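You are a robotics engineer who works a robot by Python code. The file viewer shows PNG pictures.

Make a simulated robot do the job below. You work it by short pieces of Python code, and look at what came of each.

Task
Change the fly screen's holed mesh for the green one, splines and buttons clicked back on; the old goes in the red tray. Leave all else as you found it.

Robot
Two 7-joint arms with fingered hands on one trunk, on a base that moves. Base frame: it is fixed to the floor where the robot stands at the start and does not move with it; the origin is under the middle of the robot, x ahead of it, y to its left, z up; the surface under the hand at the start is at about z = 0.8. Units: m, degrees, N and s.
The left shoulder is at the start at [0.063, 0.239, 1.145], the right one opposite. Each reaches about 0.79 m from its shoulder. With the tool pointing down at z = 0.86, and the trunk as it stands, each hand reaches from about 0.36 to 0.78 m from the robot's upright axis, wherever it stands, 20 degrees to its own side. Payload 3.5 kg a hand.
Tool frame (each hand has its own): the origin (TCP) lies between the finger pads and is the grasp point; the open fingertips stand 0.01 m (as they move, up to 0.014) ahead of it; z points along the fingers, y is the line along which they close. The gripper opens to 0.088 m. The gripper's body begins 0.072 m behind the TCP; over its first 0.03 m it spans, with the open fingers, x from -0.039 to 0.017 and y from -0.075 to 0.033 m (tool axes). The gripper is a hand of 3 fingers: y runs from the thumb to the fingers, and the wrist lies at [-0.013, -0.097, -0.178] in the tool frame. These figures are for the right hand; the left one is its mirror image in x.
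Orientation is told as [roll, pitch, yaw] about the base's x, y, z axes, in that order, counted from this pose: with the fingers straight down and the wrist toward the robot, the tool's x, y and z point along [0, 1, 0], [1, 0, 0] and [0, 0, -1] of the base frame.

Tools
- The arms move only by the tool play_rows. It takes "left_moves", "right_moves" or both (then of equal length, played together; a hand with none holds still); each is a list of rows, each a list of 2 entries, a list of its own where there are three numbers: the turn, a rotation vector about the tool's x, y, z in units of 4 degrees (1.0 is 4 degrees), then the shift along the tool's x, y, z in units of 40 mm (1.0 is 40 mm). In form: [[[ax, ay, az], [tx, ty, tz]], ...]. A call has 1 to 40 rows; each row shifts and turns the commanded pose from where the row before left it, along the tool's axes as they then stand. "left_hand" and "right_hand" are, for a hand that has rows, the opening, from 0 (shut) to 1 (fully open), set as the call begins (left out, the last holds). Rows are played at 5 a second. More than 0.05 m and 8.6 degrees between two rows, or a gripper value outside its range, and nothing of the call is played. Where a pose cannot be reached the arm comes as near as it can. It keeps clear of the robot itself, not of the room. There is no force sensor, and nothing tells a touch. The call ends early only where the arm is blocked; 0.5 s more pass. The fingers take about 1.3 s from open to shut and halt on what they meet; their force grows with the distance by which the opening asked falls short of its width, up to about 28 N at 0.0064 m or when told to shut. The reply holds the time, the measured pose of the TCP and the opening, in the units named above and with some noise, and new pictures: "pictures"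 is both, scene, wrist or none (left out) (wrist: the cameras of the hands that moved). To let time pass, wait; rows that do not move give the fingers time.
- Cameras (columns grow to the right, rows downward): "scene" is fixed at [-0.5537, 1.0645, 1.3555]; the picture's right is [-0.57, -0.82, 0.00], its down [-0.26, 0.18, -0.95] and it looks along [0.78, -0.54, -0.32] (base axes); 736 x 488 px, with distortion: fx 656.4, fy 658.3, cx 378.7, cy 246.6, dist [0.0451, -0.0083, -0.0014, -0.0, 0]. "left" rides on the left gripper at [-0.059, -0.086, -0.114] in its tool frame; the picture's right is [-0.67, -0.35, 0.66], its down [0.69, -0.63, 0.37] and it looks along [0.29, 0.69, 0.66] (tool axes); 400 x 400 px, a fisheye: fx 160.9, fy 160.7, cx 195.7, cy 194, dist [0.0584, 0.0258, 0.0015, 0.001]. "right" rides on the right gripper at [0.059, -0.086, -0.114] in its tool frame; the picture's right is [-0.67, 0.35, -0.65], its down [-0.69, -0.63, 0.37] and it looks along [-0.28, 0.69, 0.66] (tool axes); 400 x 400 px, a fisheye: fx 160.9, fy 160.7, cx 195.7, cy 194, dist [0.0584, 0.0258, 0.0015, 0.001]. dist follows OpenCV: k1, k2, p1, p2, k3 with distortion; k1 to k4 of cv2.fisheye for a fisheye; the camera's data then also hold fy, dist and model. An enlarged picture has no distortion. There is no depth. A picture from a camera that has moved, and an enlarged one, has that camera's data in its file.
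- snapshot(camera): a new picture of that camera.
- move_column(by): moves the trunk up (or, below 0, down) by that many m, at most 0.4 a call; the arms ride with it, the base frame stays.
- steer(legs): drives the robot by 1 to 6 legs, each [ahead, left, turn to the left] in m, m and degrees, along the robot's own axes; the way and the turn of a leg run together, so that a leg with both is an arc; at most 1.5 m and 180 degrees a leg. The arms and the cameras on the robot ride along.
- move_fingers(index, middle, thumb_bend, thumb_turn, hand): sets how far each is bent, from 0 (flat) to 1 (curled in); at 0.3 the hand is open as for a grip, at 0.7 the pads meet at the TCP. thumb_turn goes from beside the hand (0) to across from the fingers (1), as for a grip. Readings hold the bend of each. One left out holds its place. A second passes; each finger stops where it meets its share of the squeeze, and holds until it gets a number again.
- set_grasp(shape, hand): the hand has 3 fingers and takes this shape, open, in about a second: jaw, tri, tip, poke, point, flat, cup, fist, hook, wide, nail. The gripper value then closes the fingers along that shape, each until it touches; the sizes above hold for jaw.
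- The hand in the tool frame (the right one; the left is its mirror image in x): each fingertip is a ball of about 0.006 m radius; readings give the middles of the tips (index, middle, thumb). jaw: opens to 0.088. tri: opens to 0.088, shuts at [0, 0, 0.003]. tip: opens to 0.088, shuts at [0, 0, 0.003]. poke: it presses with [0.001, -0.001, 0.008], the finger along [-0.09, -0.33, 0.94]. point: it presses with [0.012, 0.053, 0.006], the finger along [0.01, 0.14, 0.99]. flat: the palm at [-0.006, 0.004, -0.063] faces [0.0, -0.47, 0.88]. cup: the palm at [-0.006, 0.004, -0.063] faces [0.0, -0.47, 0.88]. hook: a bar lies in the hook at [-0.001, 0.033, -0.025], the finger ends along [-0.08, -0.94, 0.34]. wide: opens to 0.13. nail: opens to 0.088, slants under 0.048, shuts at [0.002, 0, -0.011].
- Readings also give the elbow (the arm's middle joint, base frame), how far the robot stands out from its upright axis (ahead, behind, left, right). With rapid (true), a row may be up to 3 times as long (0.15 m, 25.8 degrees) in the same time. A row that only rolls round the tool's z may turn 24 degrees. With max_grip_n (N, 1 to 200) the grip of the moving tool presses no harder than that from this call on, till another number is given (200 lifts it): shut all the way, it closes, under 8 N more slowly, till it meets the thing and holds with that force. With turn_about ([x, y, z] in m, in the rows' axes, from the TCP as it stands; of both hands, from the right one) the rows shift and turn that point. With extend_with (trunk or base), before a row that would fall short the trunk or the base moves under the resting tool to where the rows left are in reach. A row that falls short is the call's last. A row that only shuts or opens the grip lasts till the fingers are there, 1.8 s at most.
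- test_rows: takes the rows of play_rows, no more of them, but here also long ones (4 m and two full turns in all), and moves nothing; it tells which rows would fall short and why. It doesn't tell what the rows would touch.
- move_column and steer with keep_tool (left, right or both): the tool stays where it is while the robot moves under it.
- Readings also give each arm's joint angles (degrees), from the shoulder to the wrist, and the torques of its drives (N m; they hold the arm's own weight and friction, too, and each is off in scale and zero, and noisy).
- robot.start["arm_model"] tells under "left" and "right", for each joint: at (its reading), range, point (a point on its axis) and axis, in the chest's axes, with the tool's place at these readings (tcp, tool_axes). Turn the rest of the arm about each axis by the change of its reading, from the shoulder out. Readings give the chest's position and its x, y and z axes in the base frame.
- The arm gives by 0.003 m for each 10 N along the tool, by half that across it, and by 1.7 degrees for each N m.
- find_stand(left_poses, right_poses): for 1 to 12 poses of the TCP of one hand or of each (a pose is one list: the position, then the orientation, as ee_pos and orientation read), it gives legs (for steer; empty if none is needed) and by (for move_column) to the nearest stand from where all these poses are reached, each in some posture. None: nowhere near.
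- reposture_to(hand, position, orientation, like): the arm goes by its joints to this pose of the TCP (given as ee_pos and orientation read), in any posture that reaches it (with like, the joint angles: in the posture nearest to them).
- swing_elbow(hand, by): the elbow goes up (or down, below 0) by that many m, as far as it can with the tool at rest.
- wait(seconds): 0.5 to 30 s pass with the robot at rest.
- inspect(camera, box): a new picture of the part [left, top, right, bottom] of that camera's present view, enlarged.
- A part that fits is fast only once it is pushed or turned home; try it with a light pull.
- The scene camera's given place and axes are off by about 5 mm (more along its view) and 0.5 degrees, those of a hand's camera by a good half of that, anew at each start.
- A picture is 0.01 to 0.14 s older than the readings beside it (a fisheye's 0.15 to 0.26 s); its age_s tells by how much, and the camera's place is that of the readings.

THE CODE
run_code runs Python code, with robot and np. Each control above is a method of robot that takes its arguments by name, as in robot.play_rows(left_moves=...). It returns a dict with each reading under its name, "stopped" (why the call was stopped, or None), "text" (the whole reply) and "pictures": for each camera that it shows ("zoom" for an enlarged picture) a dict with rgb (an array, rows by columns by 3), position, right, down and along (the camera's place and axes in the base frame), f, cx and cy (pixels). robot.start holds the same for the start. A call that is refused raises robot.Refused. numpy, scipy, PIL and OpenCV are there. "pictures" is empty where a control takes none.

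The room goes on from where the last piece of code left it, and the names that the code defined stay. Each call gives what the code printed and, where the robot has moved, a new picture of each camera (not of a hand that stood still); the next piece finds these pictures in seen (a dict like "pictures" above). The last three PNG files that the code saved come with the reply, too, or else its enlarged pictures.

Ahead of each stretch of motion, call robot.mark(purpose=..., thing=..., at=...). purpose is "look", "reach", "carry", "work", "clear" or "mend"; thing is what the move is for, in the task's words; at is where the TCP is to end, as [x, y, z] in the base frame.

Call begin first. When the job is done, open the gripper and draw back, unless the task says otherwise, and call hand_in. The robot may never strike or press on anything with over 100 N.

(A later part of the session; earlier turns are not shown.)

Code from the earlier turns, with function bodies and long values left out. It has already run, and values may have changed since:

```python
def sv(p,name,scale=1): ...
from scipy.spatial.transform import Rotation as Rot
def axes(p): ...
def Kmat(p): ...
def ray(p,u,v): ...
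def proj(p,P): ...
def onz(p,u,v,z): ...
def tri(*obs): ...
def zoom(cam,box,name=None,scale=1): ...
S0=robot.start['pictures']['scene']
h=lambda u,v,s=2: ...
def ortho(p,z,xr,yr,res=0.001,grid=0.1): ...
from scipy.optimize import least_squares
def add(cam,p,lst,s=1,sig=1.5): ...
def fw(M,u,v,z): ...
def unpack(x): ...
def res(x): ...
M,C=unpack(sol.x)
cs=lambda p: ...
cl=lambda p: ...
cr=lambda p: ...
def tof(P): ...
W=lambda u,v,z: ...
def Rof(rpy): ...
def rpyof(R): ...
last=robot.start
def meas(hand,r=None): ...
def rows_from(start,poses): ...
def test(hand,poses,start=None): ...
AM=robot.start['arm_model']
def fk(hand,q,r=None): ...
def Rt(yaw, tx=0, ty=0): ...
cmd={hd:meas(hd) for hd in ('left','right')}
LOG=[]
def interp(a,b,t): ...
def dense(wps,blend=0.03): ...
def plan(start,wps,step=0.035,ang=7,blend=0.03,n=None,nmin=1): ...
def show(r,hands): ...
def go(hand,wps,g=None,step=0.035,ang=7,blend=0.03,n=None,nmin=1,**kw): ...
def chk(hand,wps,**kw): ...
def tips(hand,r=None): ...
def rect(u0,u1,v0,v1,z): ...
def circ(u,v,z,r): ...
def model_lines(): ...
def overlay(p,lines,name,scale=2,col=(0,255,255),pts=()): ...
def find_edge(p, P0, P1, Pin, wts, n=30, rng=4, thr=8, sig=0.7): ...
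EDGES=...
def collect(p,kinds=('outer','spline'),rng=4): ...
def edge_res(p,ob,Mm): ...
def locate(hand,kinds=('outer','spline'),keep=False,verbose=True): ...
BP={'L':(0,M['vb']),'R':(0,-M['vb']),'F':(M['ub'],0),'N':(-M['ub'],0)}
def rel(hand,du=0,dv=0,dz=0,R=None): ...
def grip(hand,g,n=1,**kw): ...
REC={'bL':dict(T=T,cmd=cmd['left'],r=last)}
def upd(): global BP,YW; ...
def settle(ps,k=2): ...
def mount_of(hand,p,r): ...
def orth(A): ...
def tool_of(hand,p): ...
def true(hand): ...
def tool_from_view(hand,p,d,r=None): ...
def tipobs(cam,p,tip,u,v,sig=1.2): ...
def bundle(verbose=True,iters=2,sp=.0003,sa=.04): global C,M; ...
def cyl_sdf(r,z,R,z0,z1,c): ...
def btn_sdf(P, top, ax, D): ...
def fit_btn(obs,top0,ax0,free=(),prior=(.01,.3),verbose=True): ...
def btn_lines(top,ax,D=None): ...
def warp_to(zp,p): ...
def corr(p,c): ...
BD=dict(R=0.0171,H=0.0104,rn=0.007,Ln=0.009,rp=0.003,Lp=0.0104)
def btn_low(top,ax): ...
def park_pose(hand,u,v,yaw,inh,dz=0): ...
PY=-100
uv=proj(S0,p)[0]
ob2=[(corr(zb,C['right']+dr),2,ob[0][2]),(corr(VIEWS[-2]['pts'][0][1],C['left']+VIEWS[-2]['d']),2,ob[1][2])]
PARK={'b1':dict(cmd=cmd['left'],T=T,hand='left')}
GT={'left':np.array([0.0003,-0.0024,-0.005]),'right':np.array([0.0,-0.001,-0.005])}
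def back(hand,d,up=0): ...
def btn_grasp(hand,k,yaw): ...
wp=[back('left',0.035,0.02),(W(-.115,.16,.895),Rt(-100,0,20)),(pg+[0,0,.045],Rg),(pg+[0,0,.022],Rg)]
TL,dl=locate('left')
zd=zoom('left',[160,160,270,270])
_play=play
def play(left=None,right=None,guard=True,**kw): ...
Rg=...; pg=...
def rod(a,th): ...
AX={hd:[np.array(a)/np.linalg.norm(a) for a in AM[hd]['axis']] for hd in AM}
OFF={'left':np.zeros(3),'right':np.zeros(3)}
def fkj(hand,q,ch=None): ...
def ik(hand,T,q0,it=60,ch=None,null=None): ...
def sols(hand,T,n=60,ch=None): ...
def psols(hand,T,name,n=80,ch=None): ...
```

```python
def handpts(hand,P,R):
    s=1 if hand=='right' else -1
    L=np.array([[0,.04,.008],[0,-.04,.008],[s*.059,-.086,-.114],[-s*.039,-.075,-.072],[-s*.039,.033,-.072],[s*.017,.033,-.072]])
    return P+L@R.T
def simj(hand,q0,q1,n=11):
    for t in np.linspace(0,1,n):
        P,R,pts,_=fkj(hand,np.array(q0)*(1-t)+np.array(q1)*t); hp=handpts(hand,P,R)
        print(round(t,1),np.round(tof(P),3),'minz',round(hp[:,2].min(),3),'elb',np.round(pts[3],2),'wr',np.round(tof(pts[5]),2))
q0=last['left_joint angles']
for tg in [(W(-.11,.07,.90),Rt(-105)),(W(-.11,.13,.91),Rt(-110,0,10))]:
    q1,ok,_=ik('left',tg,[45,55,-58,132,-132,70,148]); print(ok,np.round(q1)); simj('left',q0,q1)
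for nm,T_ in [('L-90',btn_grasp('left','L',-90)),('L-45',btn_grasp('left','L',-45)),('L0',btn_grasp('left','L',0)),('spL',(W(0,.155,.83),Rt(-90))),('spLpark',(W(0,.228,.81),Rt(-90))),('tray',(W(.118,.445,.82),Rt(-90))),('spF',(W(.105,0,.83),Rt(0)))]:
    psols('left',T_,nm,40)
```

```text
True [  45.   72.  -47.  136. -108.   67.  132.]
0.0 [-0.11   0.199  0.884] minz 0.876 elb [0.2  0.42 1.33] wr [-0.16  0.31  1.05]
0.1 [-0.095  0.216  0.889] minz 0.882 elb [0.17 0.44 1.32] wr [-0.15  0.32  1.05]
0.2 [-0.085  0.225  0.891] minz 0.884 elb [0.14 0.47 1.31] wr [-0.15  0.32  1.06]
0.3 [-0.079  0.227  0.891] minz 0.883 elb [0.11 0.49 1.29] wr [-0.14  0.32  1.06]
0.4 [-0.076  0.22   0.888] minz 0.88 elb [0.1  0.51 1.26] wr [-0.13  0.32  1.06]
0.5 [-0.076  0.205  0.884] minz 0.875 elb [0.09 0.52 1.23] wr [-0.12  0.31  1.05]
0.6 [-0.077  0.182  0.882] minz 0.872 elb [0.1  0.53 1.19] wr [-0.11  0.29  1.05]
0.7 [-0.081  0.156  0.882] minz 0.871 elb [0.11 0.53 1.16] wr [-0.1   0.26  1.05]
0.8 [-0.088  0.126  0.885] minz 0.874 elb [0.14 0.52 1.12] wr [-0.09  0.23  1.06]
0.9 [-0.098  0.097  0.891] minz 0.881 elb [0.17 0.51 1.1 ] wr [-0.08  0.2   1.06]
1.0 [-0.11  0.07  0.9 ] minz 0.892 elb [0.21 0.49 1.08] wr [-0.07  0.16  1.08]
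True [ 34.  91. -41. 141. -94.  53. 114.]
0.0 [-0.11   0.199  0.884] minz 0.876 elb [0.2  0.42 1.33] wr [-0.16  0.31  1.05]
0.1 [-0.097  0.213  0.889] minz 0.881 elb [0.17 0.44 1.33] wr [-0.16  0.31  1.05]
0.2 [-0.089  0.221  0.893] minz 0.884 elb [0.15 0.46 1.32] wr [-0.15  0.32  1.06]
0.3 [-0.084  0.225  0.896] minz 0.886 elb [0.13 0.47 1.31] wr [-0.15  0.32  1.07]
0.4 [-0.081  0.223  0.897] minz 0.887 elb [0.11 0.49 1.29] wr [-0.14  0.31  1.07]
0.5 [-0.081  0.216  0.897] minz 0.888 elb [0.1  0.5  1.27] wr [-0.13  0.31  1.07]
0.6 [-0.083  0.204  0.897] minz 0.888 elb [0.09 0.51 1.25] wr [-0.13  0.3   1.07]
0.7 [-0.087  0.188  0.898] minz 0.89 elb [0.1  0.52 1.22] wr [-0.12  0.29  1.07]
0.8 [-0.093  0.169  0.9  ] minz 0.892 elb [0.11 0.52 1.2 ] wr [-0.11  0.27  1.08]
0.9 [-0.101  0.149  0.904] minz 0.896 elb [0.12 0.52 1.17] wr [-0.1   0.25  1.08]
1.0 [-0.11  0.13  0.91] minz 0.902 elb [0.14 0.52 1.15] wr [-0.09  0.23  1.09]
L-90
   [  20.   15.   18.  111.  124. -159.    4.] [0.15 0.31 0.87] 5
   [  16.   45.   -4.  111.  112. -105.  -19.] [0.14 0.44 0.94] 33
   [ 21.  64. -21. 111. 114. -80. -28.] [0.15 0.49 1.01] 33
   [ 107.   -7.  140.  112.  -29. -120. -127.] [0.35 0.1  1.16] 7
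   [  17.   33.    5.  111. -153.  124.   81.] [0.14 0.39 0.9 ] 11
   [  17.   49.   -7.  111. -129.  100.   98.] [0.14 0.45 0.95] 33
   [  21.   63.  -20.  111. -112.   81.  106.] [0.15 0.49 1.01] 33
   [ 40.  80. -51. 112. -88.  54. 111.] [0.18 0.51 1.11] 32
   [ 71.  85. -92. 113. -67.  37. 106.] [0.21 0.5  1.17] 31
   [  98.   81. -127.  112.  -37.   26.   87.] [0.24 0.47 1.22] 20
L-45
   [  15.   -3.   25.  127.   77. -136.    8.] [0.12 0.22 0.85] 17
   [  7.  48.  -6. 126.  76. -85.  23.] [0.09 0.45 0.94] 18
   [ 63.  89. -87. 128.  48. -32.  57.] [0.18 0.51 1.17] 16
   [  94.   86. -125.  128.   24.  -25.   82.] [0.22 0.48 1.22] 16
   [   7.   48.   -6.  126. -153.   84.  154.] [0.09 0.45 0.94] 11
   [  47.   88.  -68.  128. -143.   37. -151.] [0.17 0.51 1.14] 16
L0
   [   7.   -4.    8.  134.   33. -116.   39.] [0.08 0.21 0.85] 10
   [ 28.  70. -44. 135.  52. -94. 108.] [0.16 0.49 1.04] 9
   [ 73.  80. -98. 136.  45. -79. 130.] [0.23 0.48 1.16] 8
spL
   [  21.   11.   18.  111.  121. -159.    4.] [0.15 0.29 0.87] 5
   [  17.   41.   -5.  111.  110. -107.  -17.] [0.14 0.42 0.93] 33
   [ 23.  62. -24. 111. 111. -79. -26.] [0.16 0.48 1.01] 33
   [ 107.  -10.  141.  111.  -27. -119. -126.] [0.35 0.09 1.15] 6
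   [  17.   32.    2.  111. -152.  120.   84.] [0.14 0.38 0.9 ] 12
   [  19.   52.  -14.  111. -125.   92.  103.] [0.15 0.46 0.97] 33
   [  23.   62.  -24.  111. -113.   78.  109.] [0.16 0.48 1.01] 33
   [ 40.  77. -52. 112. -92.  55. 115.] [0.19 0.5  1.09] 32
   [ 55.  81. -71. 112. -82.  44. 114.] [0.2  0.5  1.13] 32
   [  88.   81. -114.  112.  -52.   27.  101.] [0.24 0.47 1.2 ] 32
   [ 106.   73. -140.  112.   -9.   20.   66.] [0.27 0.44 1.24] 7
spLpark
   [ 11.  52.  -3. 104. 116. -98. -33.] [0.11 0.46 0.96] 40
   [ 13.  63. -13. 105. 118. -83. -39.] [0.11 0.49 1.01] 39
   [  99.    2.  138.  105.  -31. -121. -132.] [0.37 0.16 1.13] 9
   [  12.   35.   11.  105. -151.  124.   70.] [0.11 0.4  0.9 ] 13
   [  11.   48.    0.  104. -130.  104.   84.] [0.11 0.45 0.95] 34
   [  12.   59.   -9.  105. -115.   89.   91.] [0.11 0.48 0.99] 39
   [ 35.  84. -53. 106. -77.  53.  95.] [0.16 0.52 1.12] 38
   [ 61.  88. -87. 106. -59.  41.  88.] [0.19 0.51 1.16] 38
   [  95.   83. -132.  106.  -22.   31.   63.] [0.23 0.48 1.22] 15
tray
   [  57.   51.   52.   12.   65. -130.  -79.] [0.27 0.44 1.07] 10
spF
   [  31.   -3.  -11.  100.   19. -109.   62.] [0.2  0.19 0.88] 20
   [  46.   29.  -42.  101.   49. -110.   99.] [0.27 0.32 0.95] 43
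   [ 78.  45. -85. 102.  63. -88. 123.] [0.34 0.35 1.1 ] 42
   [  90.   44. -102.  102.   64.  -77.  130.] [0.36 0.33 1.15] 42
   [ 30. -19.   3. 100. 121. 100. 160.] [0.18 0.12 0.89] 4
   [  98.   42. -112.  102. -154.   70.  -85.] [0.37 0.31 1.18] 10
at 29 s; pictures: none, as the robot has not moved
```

```python
def repost(hand,T,like):
    global last
    q1,ok,_=ik(hand,T,like)
    r=robot.reposture_to(hand=hand,position=[float(x) for x in T[0]],orientation=[float(x) for x in rpyof(T[1])],like=[float(x) for x in q1]); last=r; LOG.append(r); cmd[hand]=T; show(r,[hand]); return r
pg,Rg=btn_grasp('left','N',-105)
robot.mark(purpose='reach',thing='near button',at=list(map(float,pg)))
r=repost('left',(W(-.115,.05,.895),Rg),[42,58,-50,134,-125,72,142])
wp=[(pg+[0,0,.04],Rg),(pg+[0,0,.02],Rg)]
print(chk('left',wp+[(pg,Rg)]))
r=play(left=settle(plan(cmd['left'],wp,step=.025),2))
TL,dl=locate('left')
zd=zoom('left',[160,160,270,270]); overlay(corr(zd,C['left']+dl),model_lines(),'a.png')
```

```text
left uvz [-0.1148  0.0495  0.8958] rpy [0.0, 0.1, -95.0] err_mm [ 0.3 -0.4  0.8] rot [ 0.1 -0.  -0.2] w 0.053 
  tips [[-0.0051, 0.0325, 0.0037], [0.0092, 0.0315, 0.0042], [-0.0006, -0.0327, 0.0032]] 
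  q [42.5, 64.5, -43.9, 135.6, -114.8, 73.4, 133.6] tq [7.63, 6.27, 5.46, 1.64, 0.2, -0.24, 0.02] elb [0.2165, 0.4809, 1.0434]
t 31.6 stopped None chest [0.0144, -0.0143, 1.1499]
every row is in reach
left uvz [-0.1241 -0.0025  0.8565] rpy [0.0, 0.0, -95.0] err_mm [ 0.4 -0.2  0.1] rot [ 0.   0.  -0.2] w 0.053 
  tips [[-0.0051, 0.0325, 0.0037], [0.0092, 0.0315, 0.0042], [-0.0006, -0.0327, 0.0032]] 
  q [44.9, 52.6, -52.9, 131.1, -127.6, 73.6, 140.0] tq [8.38, 4.88, 5.29, 2.78, 0.15, -0.2, 0.05] elb [0.241, 0.4378, 1.0035]
t 33.1 stopped None chest [0.0145, -0.0145, 1.1499]
locate left n 35 med 0.14 uvz [-0.1252 -0.0041  0.8575] rpy [ -0.21  -0.31 -95.1 ] true-meas [-0.8 -1.9  1. ] true-cmd [-0.4 -2.   1.1]
at 33 s; pictures: scene, left, a.png
```

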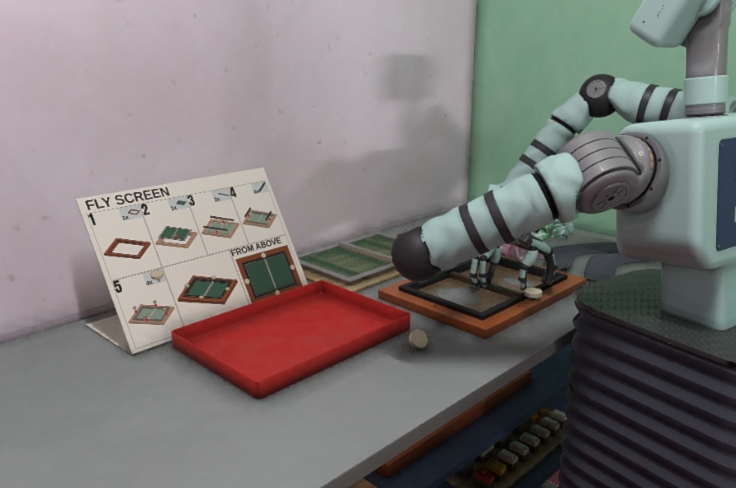

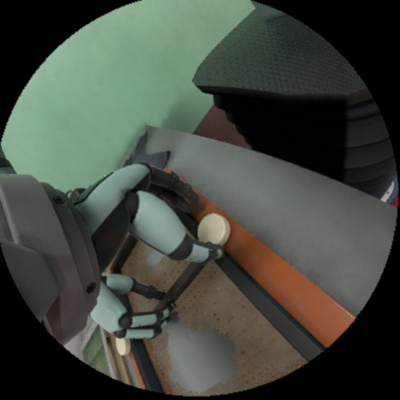

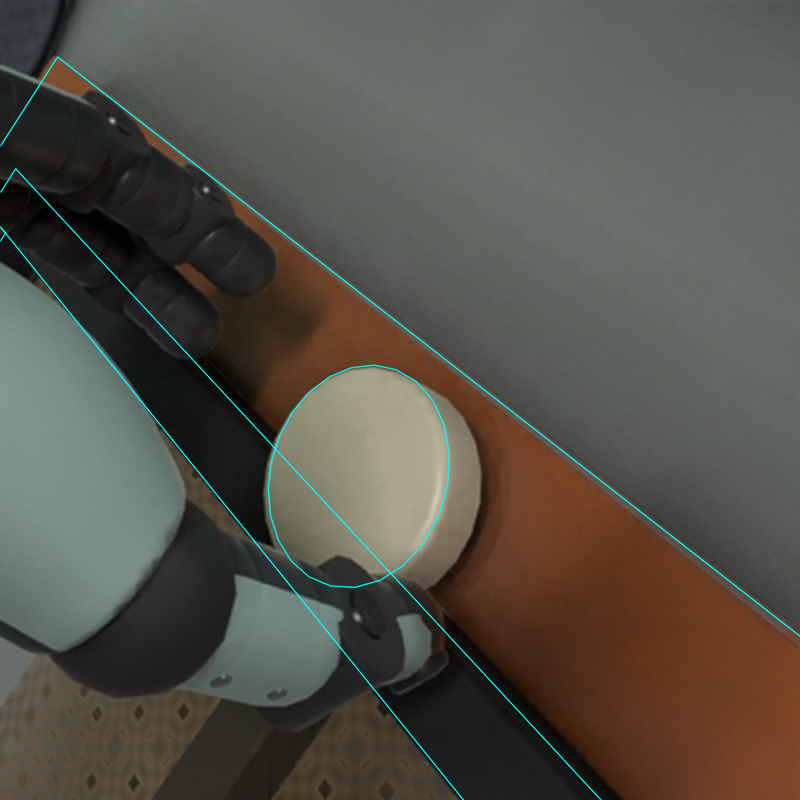

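```python
b_=TL[0]-cmd['left'][0]; b_[2]=0.0008
r=play(left=plan(cmd['left'],[(pg-b_,Rg)],step=.01))
r=grip('left',0,max_grip_n=20)
TL,dl=locate('left'); T0=true('left')
zd=zoom('left',[160,160,270,270]); overlay(corr(zd,C['left']+dl),model_lines(),'a.png'); REC['bN']=dict(T=T0,cmd=cmd['left'],z0=zd)
robot.mark(purpose='work',thing='near button',at=list(map(float,cmd['left'][0]+[0,0,0.03])))
r=play(left=settle(plan(cmd['left'],[rel('left',0,0,0.009)],n=4),1))
print(tof(T0[0]),tof(true('left')[0]),tof(true('right')[0]))
zb=zoom('right',[55,75,135,155],'b.png',2)
zz=zoom('scene',[470,262,590,342]); overlay(cs(zz),model_lines(),'c.png',1)
```

```text
left uvz [-0.1232 -0.0015  0.8365] rpy [0.1, 0.2, -95.1] err_mm [ 0.7 -1.1  0.9] rot [ 0.2 -0.1 -0.3] w 0.053 
  tips [[-0.0051, 0.0325, 0.0037], [0.0092, 0.0315, 0.0042], [0.0003, -0.034, 0.0014]] 
  q [43.3, 51.9, -54.4, 129.1, -128.9, 72.0, 138.5] tq [7.06, 4.67, 3.4, 1.01, -0.28, 0.06, -0.02] elb [0.2408, 0.437, 0.9976]
t 34.4 stopped None chest [0.0146, -0.0128, 1.1507]
left uvz [-0.1248 -0.0018  0.8378] rpy [0.1, -0.1, -95.1] err_mm [-0.8 -1.7  2.2] rot [-0.1 -0.1 -0.3] w 0.0247 
  tips [[-0.0054, 0.0164, 0.0028], [0.01, 0.016, 0.0033], [-0.0003, -0.0239, 0.0024]] 
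  q [42.9, 52.0, -54.2, 129.0, -128.5, 71.5, 138.1] tq [6.36, 7.68, 3.99, 1.02, -0.35, 0.61, -0.07] elb [0.2358, 0.4373, 0.9947]
t 36.4 stopped None chest [0.015, -0.0133, 1.1506]
locate left n 17 med 0.12 uvz [-0.1237 -0.0024  0.8367] rpy [  0.    -0.23 -95.03] true-meas [ 1.2 -0.3 -1.1] true-cmd [ 0.4 -2.   1.1]
left uvz [-0.1235  0.0005  0.844 ] rpy [0.0, -0.1, -95.0] err_mm [ 0.1  0.8 -0.6] rot [-0.1  0.  -0.2] w 0.0222 
  tips [[-0.0068, 0.015, 0.0028], [0.01, 0.016, 0.0033], [0.0017, -0.0245, 0.0021]] 
  q [43.5, 52.4, -53.5, 129.8, -128.1, 72.4, 138.7] tq [8.66, 4.37, 4.75, 2.46, 0.1, -0.04, 0.09] elb [0.2382, 0.4383, 1.0005]
t 38.2 stopped None chest [0.0151, -0.0133, 1.1499]
[-0.1234 -0.0022  0.837 ] [-0.1234 -0.0012  0.8444] [0.0005 0.0005 0.822 ]
at 38 s; pictures: scene, left, a.png, b.png, c.png
```

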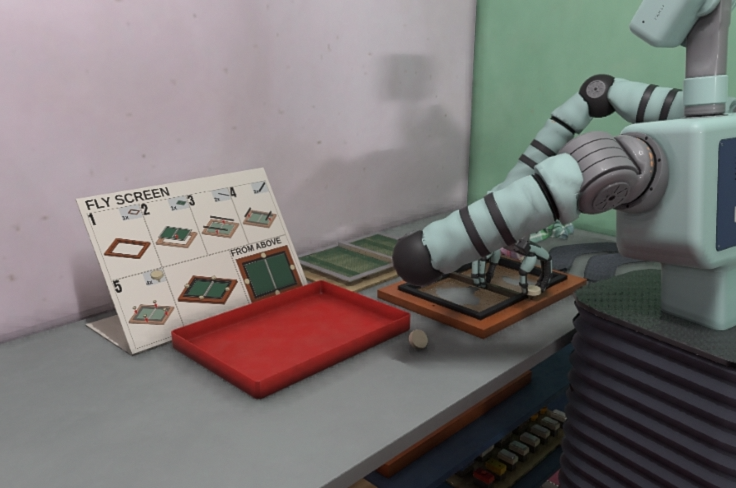

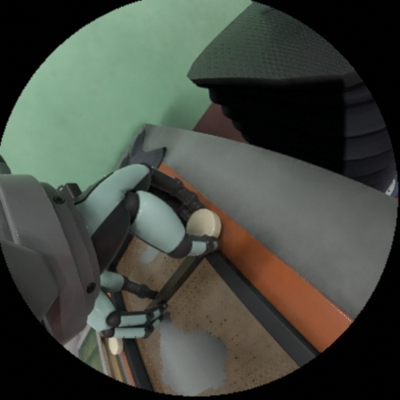

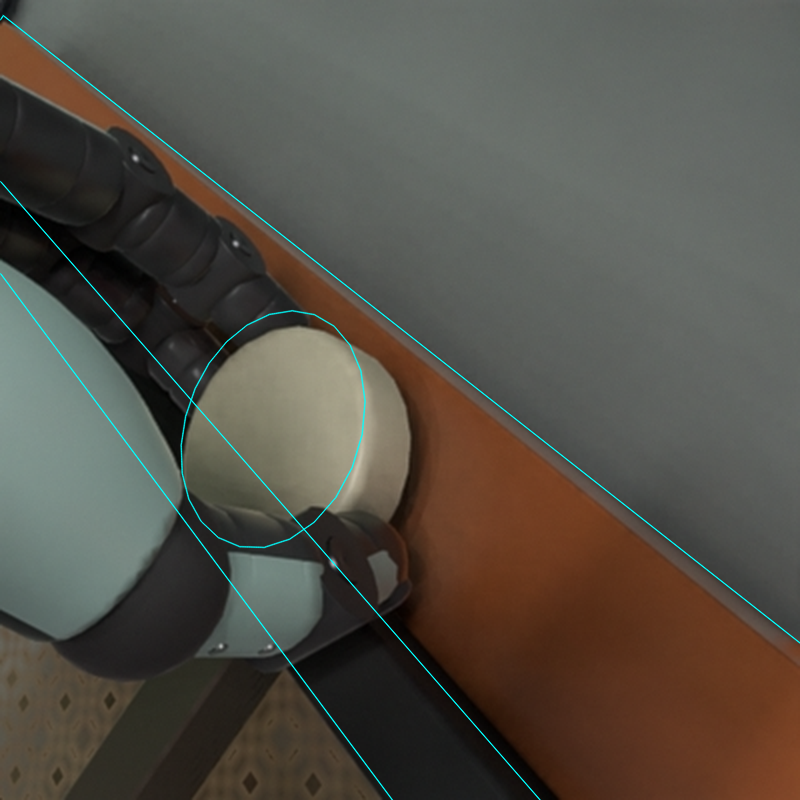

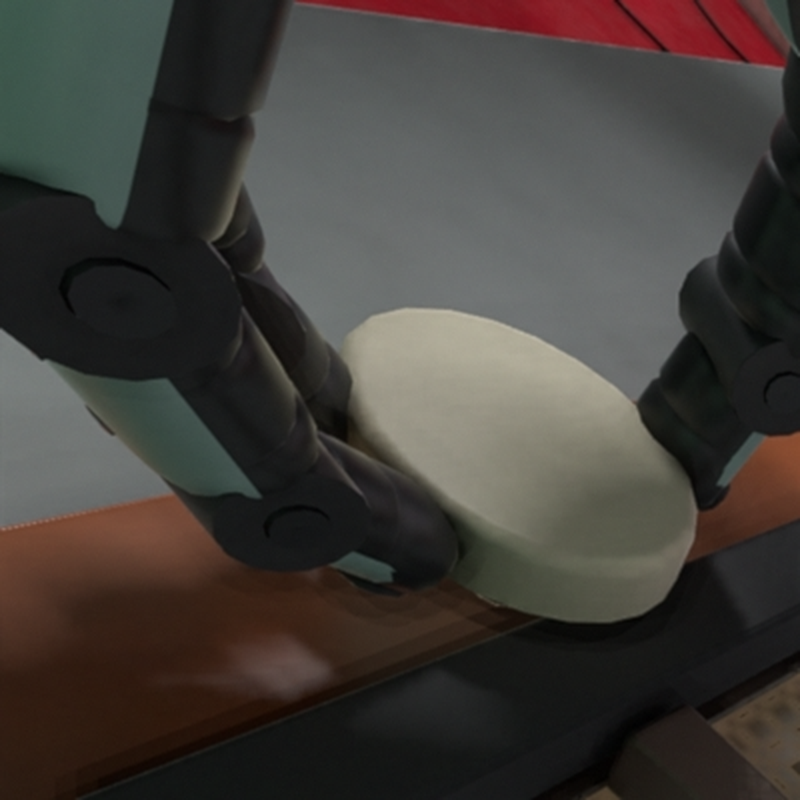

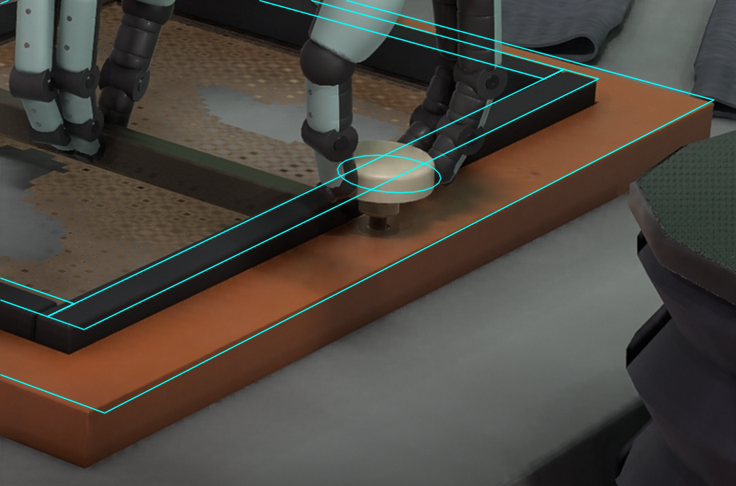

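```python
robot.mark(purpose='carry',thing='near button',at=list(map(float,W(-.075,.38,.817))))
r=play(left=settle(plan(cmd['left'],[rel('left',0,0,0.025)],step=0.012),1))
M_fix=dict(M)
def Wt(u,v,z): return fw(M_fix,u,v,z)   # table-fixed coordinates
YT=np.degrees(M_fix['yaw'])
def collect_scene(p,rng):
    # silhouette edges seen from the scene camera
    E=[('-A,-B+.01,z0','-A,B-.005,z0',(1,0)),('-A+.005,B,z0','A-.005,B,z0',(0,-1)),('A,-B+.005,z1','A,B-.005,z1',(-1,0)),('-A+.005,-B,z1','A-.005,-B,z1',(0,1))]; ob=[]
    for e0,e1,nin in E:
        f0,f1=np.array(eval(e0,{},dict(M))),np.array(eval(e1,{},dict(M)))
        for t,uv,nr in find_edge(p,W(*f0),W(*f1),W(*nin,0)-W(0,0,0),(1,-.5,-.5),rng=rng,thr=1.5,sig=1.5,n=40): ob.append((compile(e0,'','eval'),compile(e1,'','eval'),t,uv,nr))
    return ob
def reframe(hands=('left','right'),kinds=('outer','spline'),scene=True,apply=True):
    global M
    ps={hd:robot.snapshot(camera=hd)['pictures'][hd] for hd in hands}; zs=[cs(zoom('scene',b)) for b in ([375,255,495,335],[470,255,590,335])] if scene else []
    x=np.zeros(3+6*len(hands)); M0=dict(M)
    def mk(x): m=dict(M0); m['x0']+=x[0]; m['y0']+=x[1]; m['yaw']+=x[2]; return m
    for rng in (7,3,2):
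        M=mk(x); obs={hd:collect(corr(ps[hd],C[hd]+x[3+6*i:9+6*i]),kinds,rng=rng) for i,hd in enumerate(hands)}; so=[collect_scene(p,rng*3) for p in zs]
        def res(x):
            m=mk(x); r=[]
            for i,hd in enumerate(hands):
                d=x[3+6*i:9+6*i]; e=edge_res(corr(ps[hd],C[hd]+d),obs[hd],m)/0.3
                r+=[np.sign(e)*np.sqrt(np.log1p(e**2))*0.6,d[:3]/np.radians(.08),d[3:]/.0008]
            for p,o in zip(zs,so):
                e=edge_res(p,o,m)/1.5; r.append(np.sign(e)*np.sqrt(np.log1p(e**2))*0.4)
            return np.concatenate(r+[x[:3]/.05])
        x=least_squares(res,x,x_scale=.001).x
    M=mk(x) if apply else M0; upd(); m=mk(x)
    print('frame moved mm',np.round(x[:2]*1000,1),'deg',round(np.degrees(x[2]),2),'| total',np.round([(m['x0']-M_fix['x0'])*1000,(m['y0']-M_fix['y0'])*1000,np.degrees(m['yaw']-M_fix['yaw'])],2),'scene',[(len(o),np.round(np.median(np.abs(edge_res(p,o,m))),1)) for p,o in zip(zs,so) if o])
    D={}
    for i,hd in enumerate(hands):
        d=x[3+6*i:9+6*i]; e=edge_res(corr(ps[hd],C[hd]+d),obs[hd],m); T=tool_from_view(hd,ps[hd],d); D[hd]=(T,d)
        print(' ',hd,len(e),np.round(np.median(np.abs(e)),2) if len(e) else '','uvz',tof(T[0]),'d',np.round(d[3:]*1000,1),'true-cmd',np.round((T[0]-cmd[hd][0])*1000,1))
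    return D
D=reframe()
zz=zoom('scene',[470,255,590,335]); overlay(cs(zz),model_lines(),'c.png',1)
zb=zoom('right',[65,65,145,145]); overlay(corr(zb,C['right']+D['right'][1]),model_lines()[:5],'a.png')
zd=zoom('left',[160,160,270,270]); overlay(corr(zd,C['left']+D['left'][1]),model_lines()[:5]+[circ(*BP['N'],M['z1'],.003)],'b.png')
```

```text
left uvz [-0.1238 -0.0015  0.8692] rpy [0.0, 0.0, -95.0] err_mm [ 0.1 -1.2 -0.4] rot [ 0.   0.  -0.2] w 0.0222 
  tips [[-0.0068, 0.015, 0.0028], [0.0093, 0.0141, 0.0044], [-0.0003, -0.0249, 0.0007]] 
  q [45.7, 53.1, -51.3, 132.2, -126.6, 75.2, 140.3] tq [8.59, 4.71, 5.26, 2.4, 0.14, -0.23, 0.01] elb [0.2488, 0.4383, 1.0101]
t 39.3 stopped None chest [0.0149, -0.0132, 1.1499]
frame moved mm [0.6 1.7] deg -0.69 | total [ 0.62  1.69 -0.69] scene [(55, np.float64(0.7)), (55, np.float64(0.5))]
  left 44 0.2 uvz [-0.1258 -0.0037  0.8667] d [2.1 0.3 1.1] true-cmd [-1.1 -0.5 -2.9]
  right 108 0.19 uvz [-0.0009 -0.0003  0.822 ] d [-0.  -0.6  0.4] true-cmd [-3.7  2.1  2.7]
at 39 s; pictures: scene, left, c.png, a.png, b.png
```

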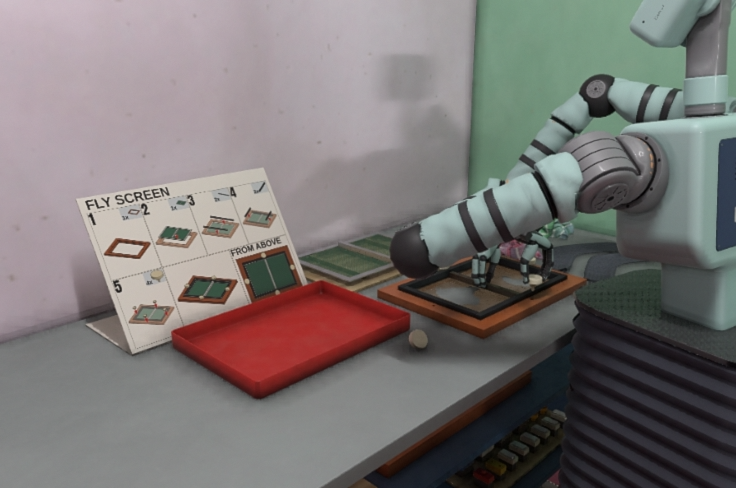

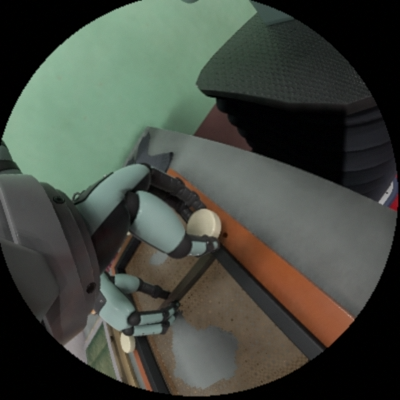

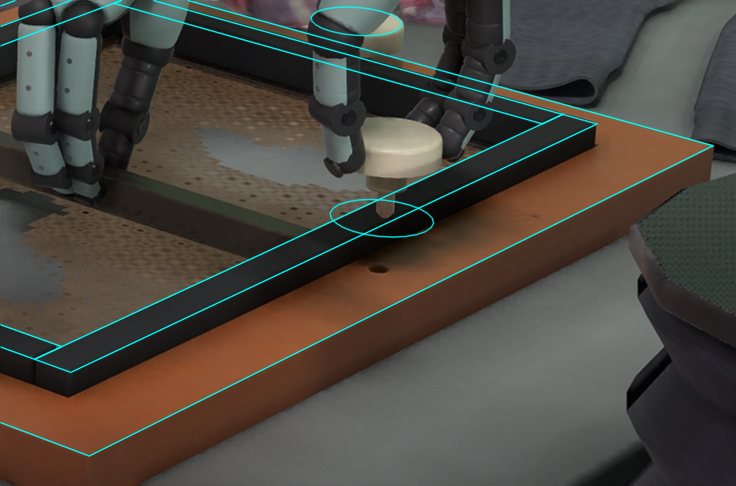

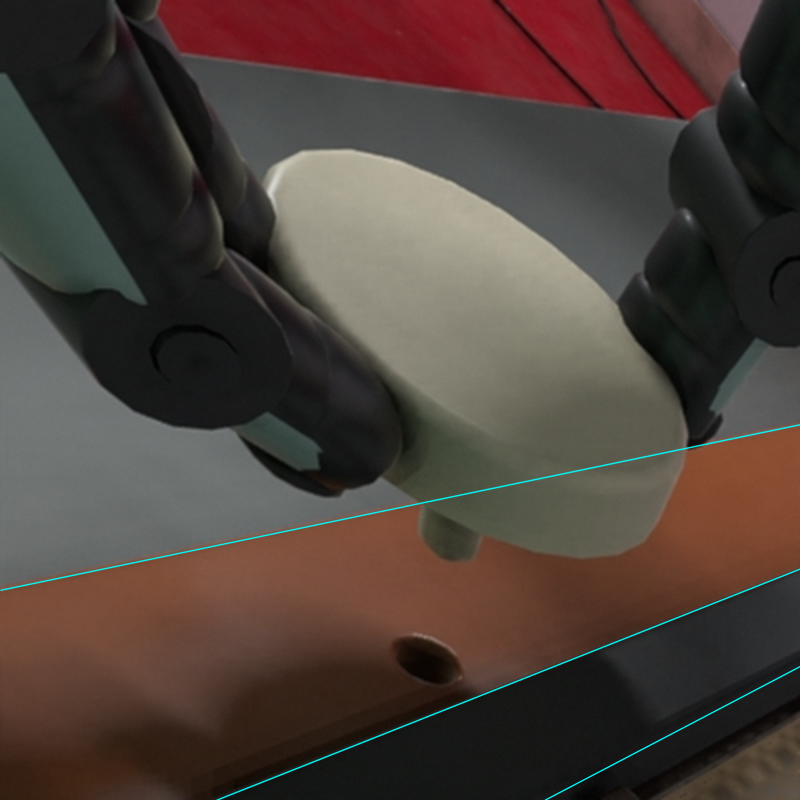

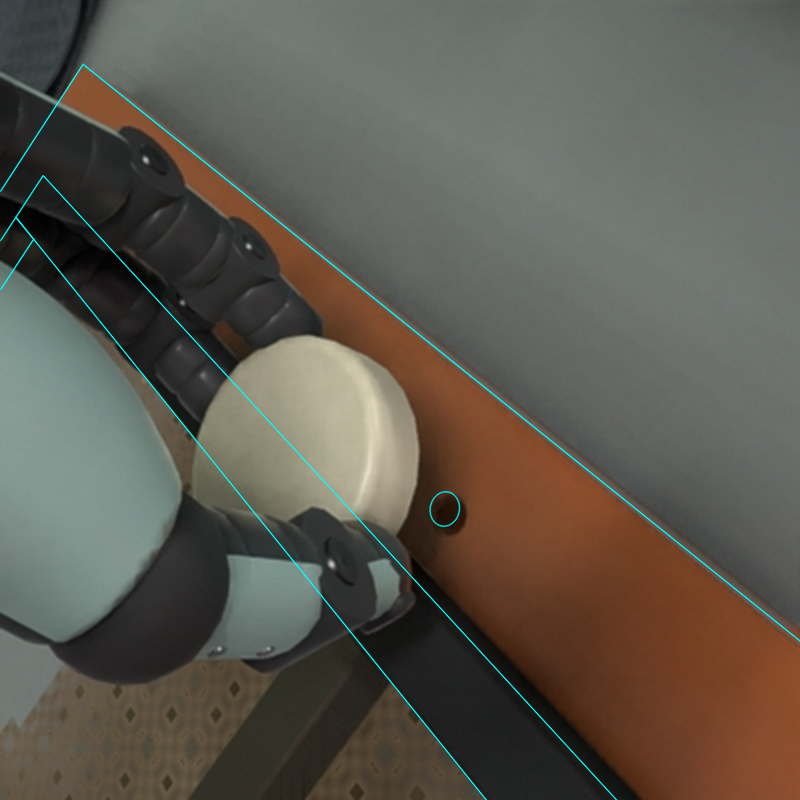

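```python
Tl=true('left')
obN=[(corr(zb,C['right']+D['right'][1]),2,[(275,170),(295,153),(340,149),(400,161),(480,200),(540,237),(600,287),(680,400),(687,440),(672,500),(645,545),(610,556),(560,555),(500,538),(400,487),(418,520),(425,547),(450,562),(472,558),(482,540)]),
 (cl(zd),2,[(310,335),(270,343),(235,372),(205,418),(194,465),(198,497),(350,345),(392,372),(415,415),(420,470),(412,515)]),
 (cs(zz),1,[(400,117),(430,123),(441,135),(441,165),(428,175),(377,205),(385,218),(395,205),(364,185),(408,186)])]
top,ax,_=fit_btn(obN,Tl[0]+[0,0,.005],np.array([0,0,-1.]))
inh2=(Tl[1].T@(top-Tl[0]),Tl[1].T@ax); print(inh2)
overlay(obN[0][0],btn_lines(top,ax),'a.png');overlay(obN[1][0],btn_lines(top,ax),'b.png');overlay(obN[2][0],btn_lines(top,ax),'c.png',1)
```

```text
res [ 1.5  1.2  0.5  0.3 -0.   0.2  0.2 -0.2 -0.6  0.1  0.3  0.2  0.5  0.5  1.4  0.   0.  -0.1 -0.3 -0.1 -0.7 -1.1 -1.2 -0.4  0.4  0.5 -0.2  0.1  0.6
  1.1  2.   1.1  1.6  1.1  0.9 -0.   0.6 -0.2 -0.6  1.  -0.2] 
sd [0.0002 0.0005 0.0002 0.0206 0.0165]
(array([ 0.0004, -0.0041, -0.0022]), array([-0.036 ,  0.0671,  0.9971]))
at 39 s; pictures: a.png, b.png, c.png
```

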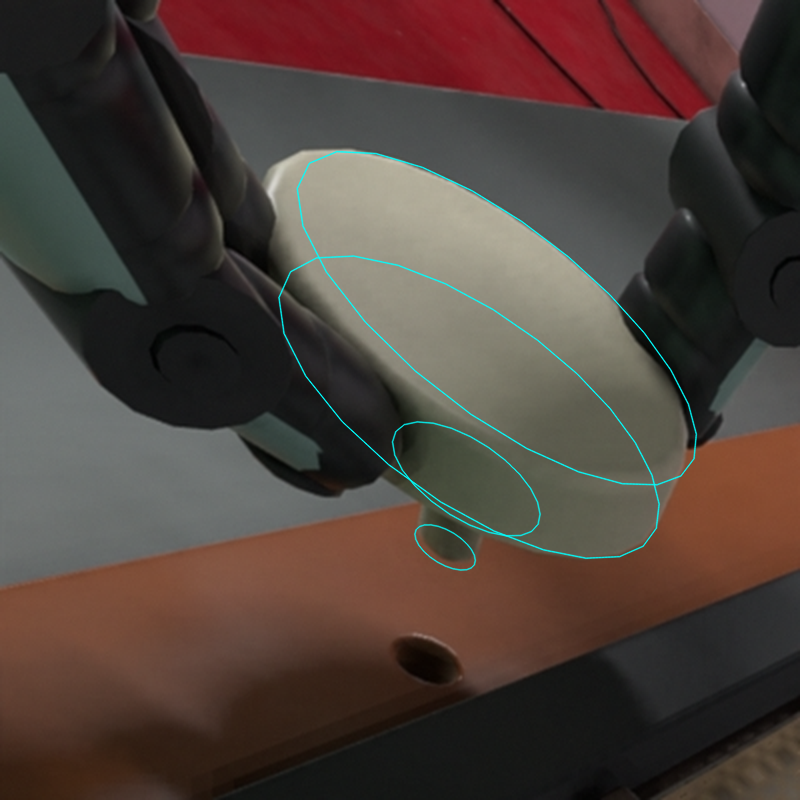

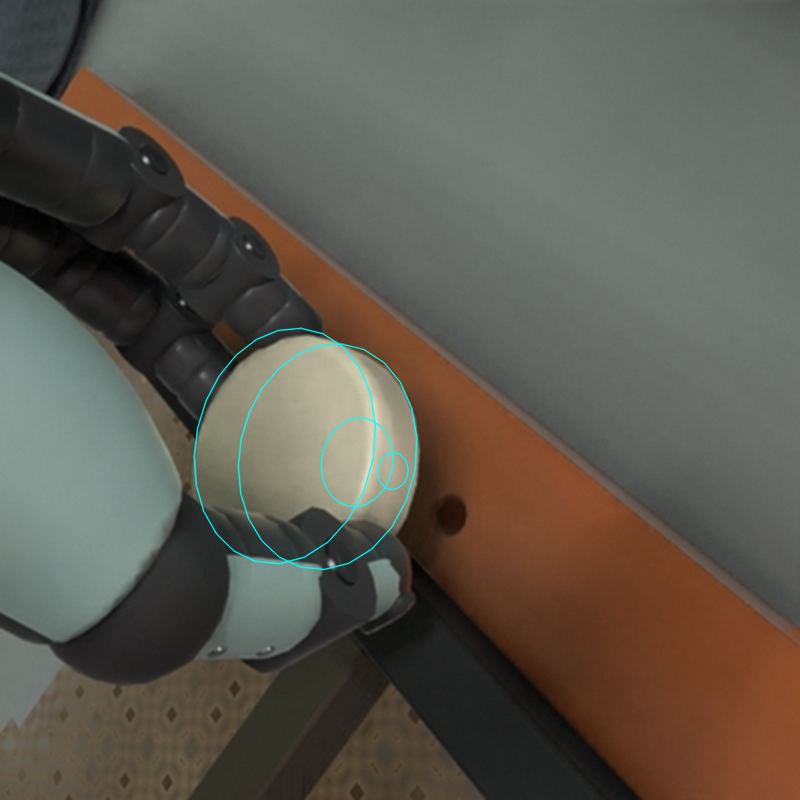

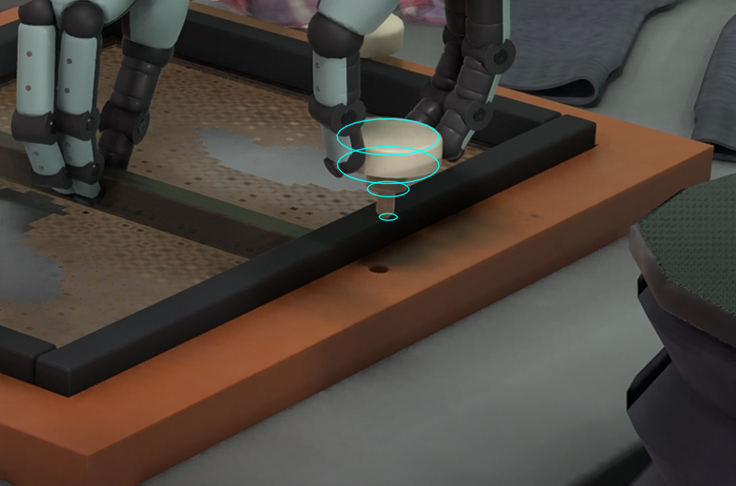

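```python
def fit_btn(obs,top0,ax0,free=(),prior=(.01,.3),verbose=True,own=0,sn=.0012):
    rays=[(j,)+ray(p,*h(u,v,s)) for j,(p,s,pts) in enumerate(obs) for u,v in pts]; nf=len(free)
    e1=np.cross(ax0,[.6,.8,0.01]); e1/=np.linalg.norm(e1); e2=np.cross(ax0,e1)
    def un(x):
        ax=ax0+x[3]*e1+x[4]*e2; D=dict(BD); D.update({k:BD[k]+x[5+i] for i,k in enumerate(free)}); return top0+x[:3],ax/np.linalg.norm(ax),D
    def res(x):
        top,ax,D=un(x); r=[]; N=x[5+nf:].reshape(-1,3)
        for j,o,d in rays:
            o=o+(N[j] if j!=own else 0); t=(top-o)@d+np.linspace(-.035,.035,700); r.append(btn_sdf(o+t[:,None]*d,top,ax,D).min()/.00025)
        return np.r_[r,x[:3]/prior[0],x[3:5]/prior[1],x[5:5+nf]/.002,x[5+nf:]/sn]
    s=least_squares(res,np.zeros(5+nf+3*len(obs)),x_scale=[.001]*3+[.05]*2+[.001]*(nf+3*len(obs)),loss='soft_l1',f_scale=1.5)
    top,ax,D=un(s.x); fit_btn.N=s.x[5+nf:].reshape(-1,3)
    if verbose: print('res',np.round(s.fun[:len(rays)]*.25,1),'\nsd',np.sqrt(np.diag(np.linalg.inv(s.jac.T@s.jac)))[:5+nf],'shifts',np.round(fit_btn.N*1000,1).tolist())
    return top,ax,D
top,ax,D_=fit_btn(obN,Tl[0]+[0,0,.005],np.array([0,0,-1.]),own=1,free=('R','H','Ln','Lp')); print(D_,Tl[1].T@(top-Tl[0]),Tl[1].T@ax)
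top1,ax1,D_=fit_btn(ob2,T_[0]+[0,0,.007],np.array([0,0,-1.]),own=1,free=('R','H','Ln','Lp')); print(D_,T_[1].T@(top1-T_[0]),T_[1].T@ax1)
```

```text
res [ 0.   0.1 -0.   0.  -0.2  0.   0.1 -0.2 -0.4  0.2  0.2 -0.1 -0.1 -0.1  0.1 -0.1 -0.1 -0.1 -0.1  0.1 -0.1 -0.1 -0.4  0.1  0.2 -0.2  0.3  0.  -0.2
 -0.2  0.2  0.1  0.6 -0.2  0.1  0.1  0.   0.2  0.1  0.6  0.2] 
sd [0.0004 0.0006 0.0008 0.0081 0.0075 0.0002 0.0003 0.0014 0.0014] shifts [[2.9, 0.6, 0.4], [0.0, 0.0, 0.0], [0.9, 1.2, -2.0]]
{'R': np.float64(0.01810495809130653), 'H': np.float64(0.01051781224828673), 'rn': 0.007, 'Ln': np.float64(0.009256992528117765), 'rp': 0.003, 'Lp': np.float64(0.010412306865091453)} [ 0.0014 -0.005  -0.0011] [-0.0302  0.0287  0.9991]
res [-0.  -0.  -0.  -0.3 -0.  -0.  -0.  -0.  -0.  -0.4 -0.2  1.1  2.8  0.9  0.1 -2.1  0.1 -0.2 -1.5 -2.2 -0.4  0.4  0.7  0.7  0.1 -0.  -0.  -0.  -0.
 -0.   0.1 -0.  -0.  -0.  -0.  -0.  -0. ] 
sd [0.0015 0.0027 0.0004 0.0088 0.0044 0.003  0.0001 0.0003 0.0004] shifts [[24.5, 1.9, 2.3], [0.0, 0.0, 0.0]]
{'R': np.float64(0.10273099287536887), 'H': np.float64(5.925618403185631e-05), 'rn': 0.007, 'Ln': np.float64(0.010060421840056748), 'rp': 0.003, 'Lp': np.float64(0.0073210825510420735)} [ 0.0668 -0.0996 -0.0735] [-0.0452 -0.3423  0.9385]
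at 39 s; pictures: none, as the robot has not moved
```

```python
BD=dict(R=0.018,H=0.0104,rn=0.007,Ln=0.0092,rp=0.003,Lp=0.0104); REST=52.6
top,ax,_=fit_btn(obN,Tl[0]+[0,0,.003],np.array([0,0,-1.]),own=1); inh2=(Tl[1].T@(top-Tl[0]),Tl[1].T@ax); print(inh2)
top1,ax1,_=fit_btn(ob2,T_[0]+[0,0,.007],np.array([0,0,-1.]),own=1); inh=(T_[1].T@(top1-T_[0]),T_[1].T@ax1); print(inh)
Tp=PARK['b1']['T']; print('b1 low',btn_low(Tp[0]+Tp[1]@inh[0],Tp[1]@inh[1]),M['z0'])
def collect(p,kinds=('outer','spline'),rng=4):
    ob=[]; cf=tof(p['position'])
    for k in kinds:
        for e0,e1,nin in EDGES[k]:
            f0=np.array(eval(e0,{},dict(M))); outn=-np.array(nin) if k=='outer' else np.array(nin)
            if (cf[:2]-f0[:2])@outn>0:
                if k=='outer': e0=e0.replace('z1','z0'); e1=e1.replace('z1','z0')
                else: e0=e0.replace('z2','z1'); e1=e1.replace('z2','z1')
            f0,f1=np.array(eval(e0,{},dict(M))),np.array(eval(e1,{},dict(M)))
            if k!='outer' and abs((cf[2]-f0[2])/((cf[:2]-f0[:2])@outn+1e-9))<0.35: continue
            Pin=W(*nin,0)-W(0,0,0)
            for t,uv,nr in find_edge(p,W(*f0),W(*f1),Pin,(1,-.5,-.5) if k=='outer' else (1,0,0),rng=rng,thr=5):
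                ob.append((compile(e0,'','eval'),compile(e1,'','eval'),t,uv,nr))
    return ob
def RT(yaw,tx=0,ty=0): return Rof([0,0,YT+yaw])@Rot.from_euler('XY',[tx,ty],degrees=True).as_matrix()
def park_pose(hand,u,v,yaw,inh,dz=0,sgn=1):
    R=RT(yaw,0,sgn*REST-np.degrees(np.arctan2(inh[1][0],inh[1][2])))
    p=Wt(u,v,0.82); lo=btn_low(p+R@inh[0],R@inh[1]); p[2]+=M['z0']-min(lo)+dz
    return p,R
p,R=park_pose('left',-.075,.385,PY,inh2)
wp=[(Wt(-.085,0.12,.885),RT(-105,0,5)),(Wt(-.07,0.29,.89),RT(PY,0,25)),(p+[0,0,.05],R),(p+[0,0,.012],R)]
print(chk('left',wp,ang=8))
robot.mark(purpose='carry',thing='near button',at=list(map(float,p)))
r=play(left=settle(plan(cmd['left'],wp,ang=8,step=.04),2))
TL,dl=locate('left',kinds=('outer',)); T=true('left'); print(tof(T[0]),btn_low(T[0]+T[1]@inh2[0],T[1]@inh2[1]),btn_low(TL[0]+TL[1]@inh2[0],TL[1]@inh2[1]))
def side_lines():
    A,B=M['A'],M['B']; return [rect(-A,A,-B,B,M['z0']),rect(-A,A,-B,B,M['z1']),[W(-A,B,M['z0']),W(-A,B,M['z1'])],[W(-A,-B,M['z0']),W(-A,-B,M['z1'])]]
bl=btn_lines(TL[0]+TL[1]@inh2[0],TL[1]@inh2[1])
zd=zoom('left',[135,125,255,245]); overlay(corr(zd,C['left']+dl),bl+side_lines(),'a.png')
uv=proj(S0,p)[0]; zc=zoom('scene',[uv[0]-45,uv[1]-40,uv[0]+45,uv[1]+20]); overlay(cs(zc),bl,'b.png',1)
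```

```text
res [ 0.   0.1 -0.   0.  -0.2  0.   0.1 -0.1 -0.4  0.2  0.3 -0.  -0.  -0.1  0.1 -0.1 -0.1 -0.1 -0.2  0.1 -0.1 -0.1 -0.3  0.1  0.3 -0.1  0.3  0.  -0.2
 -0.2  0.3  0.2  0.7 -0.1  0.2  0.1  0.   0.3  0.   0.6  0.2] 
sd [0.0003 0.0006 0.0007 0.0076 0.0076] shifts [[2.1, 1.4, 0.5], [-0.0, 0.0, -0.0], [1.1, 1.2, -1.7]]
(array([ 0.0011, -0.0053, -0.0016]), array([-0.0292,  0.0279,  0.9992]))
res [-0.1  0.1  0.3  0.3  0.  -0.2 -0.5 -0.5 -0.   0.  -0.8 -0.4 -0.3  0.   0.2  0.1  0.1  0.1  0.2 -0.1 -0.1  0.1  0.4 -0.2 -0.   0.1 -0.   0.2 -0.1
 -0.  -1.1 -0.1 -0.2 -0.   0.   0.1 -0.1] 
sd [0.0006 0.0004 0.0007 0.0079 0.0099] shifts [[-0.0, -0.4, -1.7], [0.0, 0.0, 0.0]]
(array([ 0.1742, -0.1043, -0.043 ]), array([0.0362, 0.0004, 0.9993]))
b1 low (np.float64(0.9568395408524148), np.float64(0.9568781757077423)) 0.8034382720307044
every row is in reach
left uvz [-0.0807  0.3829  0.8349] rpy [54.2, 0.2, -89.9] err_mm [-0.2  0.4  0.9] rot [ 0.2  0.1 -0.1] w 0.0223 
  tips [[-0.0068, 0.0141, 0.0028], [0.0109, 0.0139, 0.0031], [-0.0015, -0.0249, 0.0018]] 
  q [35.6, 109.7, -102.1, 109.9, 31.3, 60.0, -71.1] tq [2.68, 11.62, 2.63, 0.01, 0.07, 0.4, 0.1] elb [0.0777, 0.5312, 1.218]
t 43.0 stopped None chest [0.0141, -0.0118, 1.1497]
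locate left n 37 med 0.15 uvz [-0.0803  0.3822  0.8362] rpy [ 54.16   0.12 -89.79] true-meas [ 0.5 -0.6  1.3] true-cmd [ 0.3 -0.2  2.3]
[-0.0814  0.3821  0.8348] (np.float64(0.8163485367322465), np.float64(0.8164880111409286)) (np.float64(0.8177244618128431), np.float64(0.8178881470755975))
at 43 s; pictures: scene, left, a.png, b.png
```

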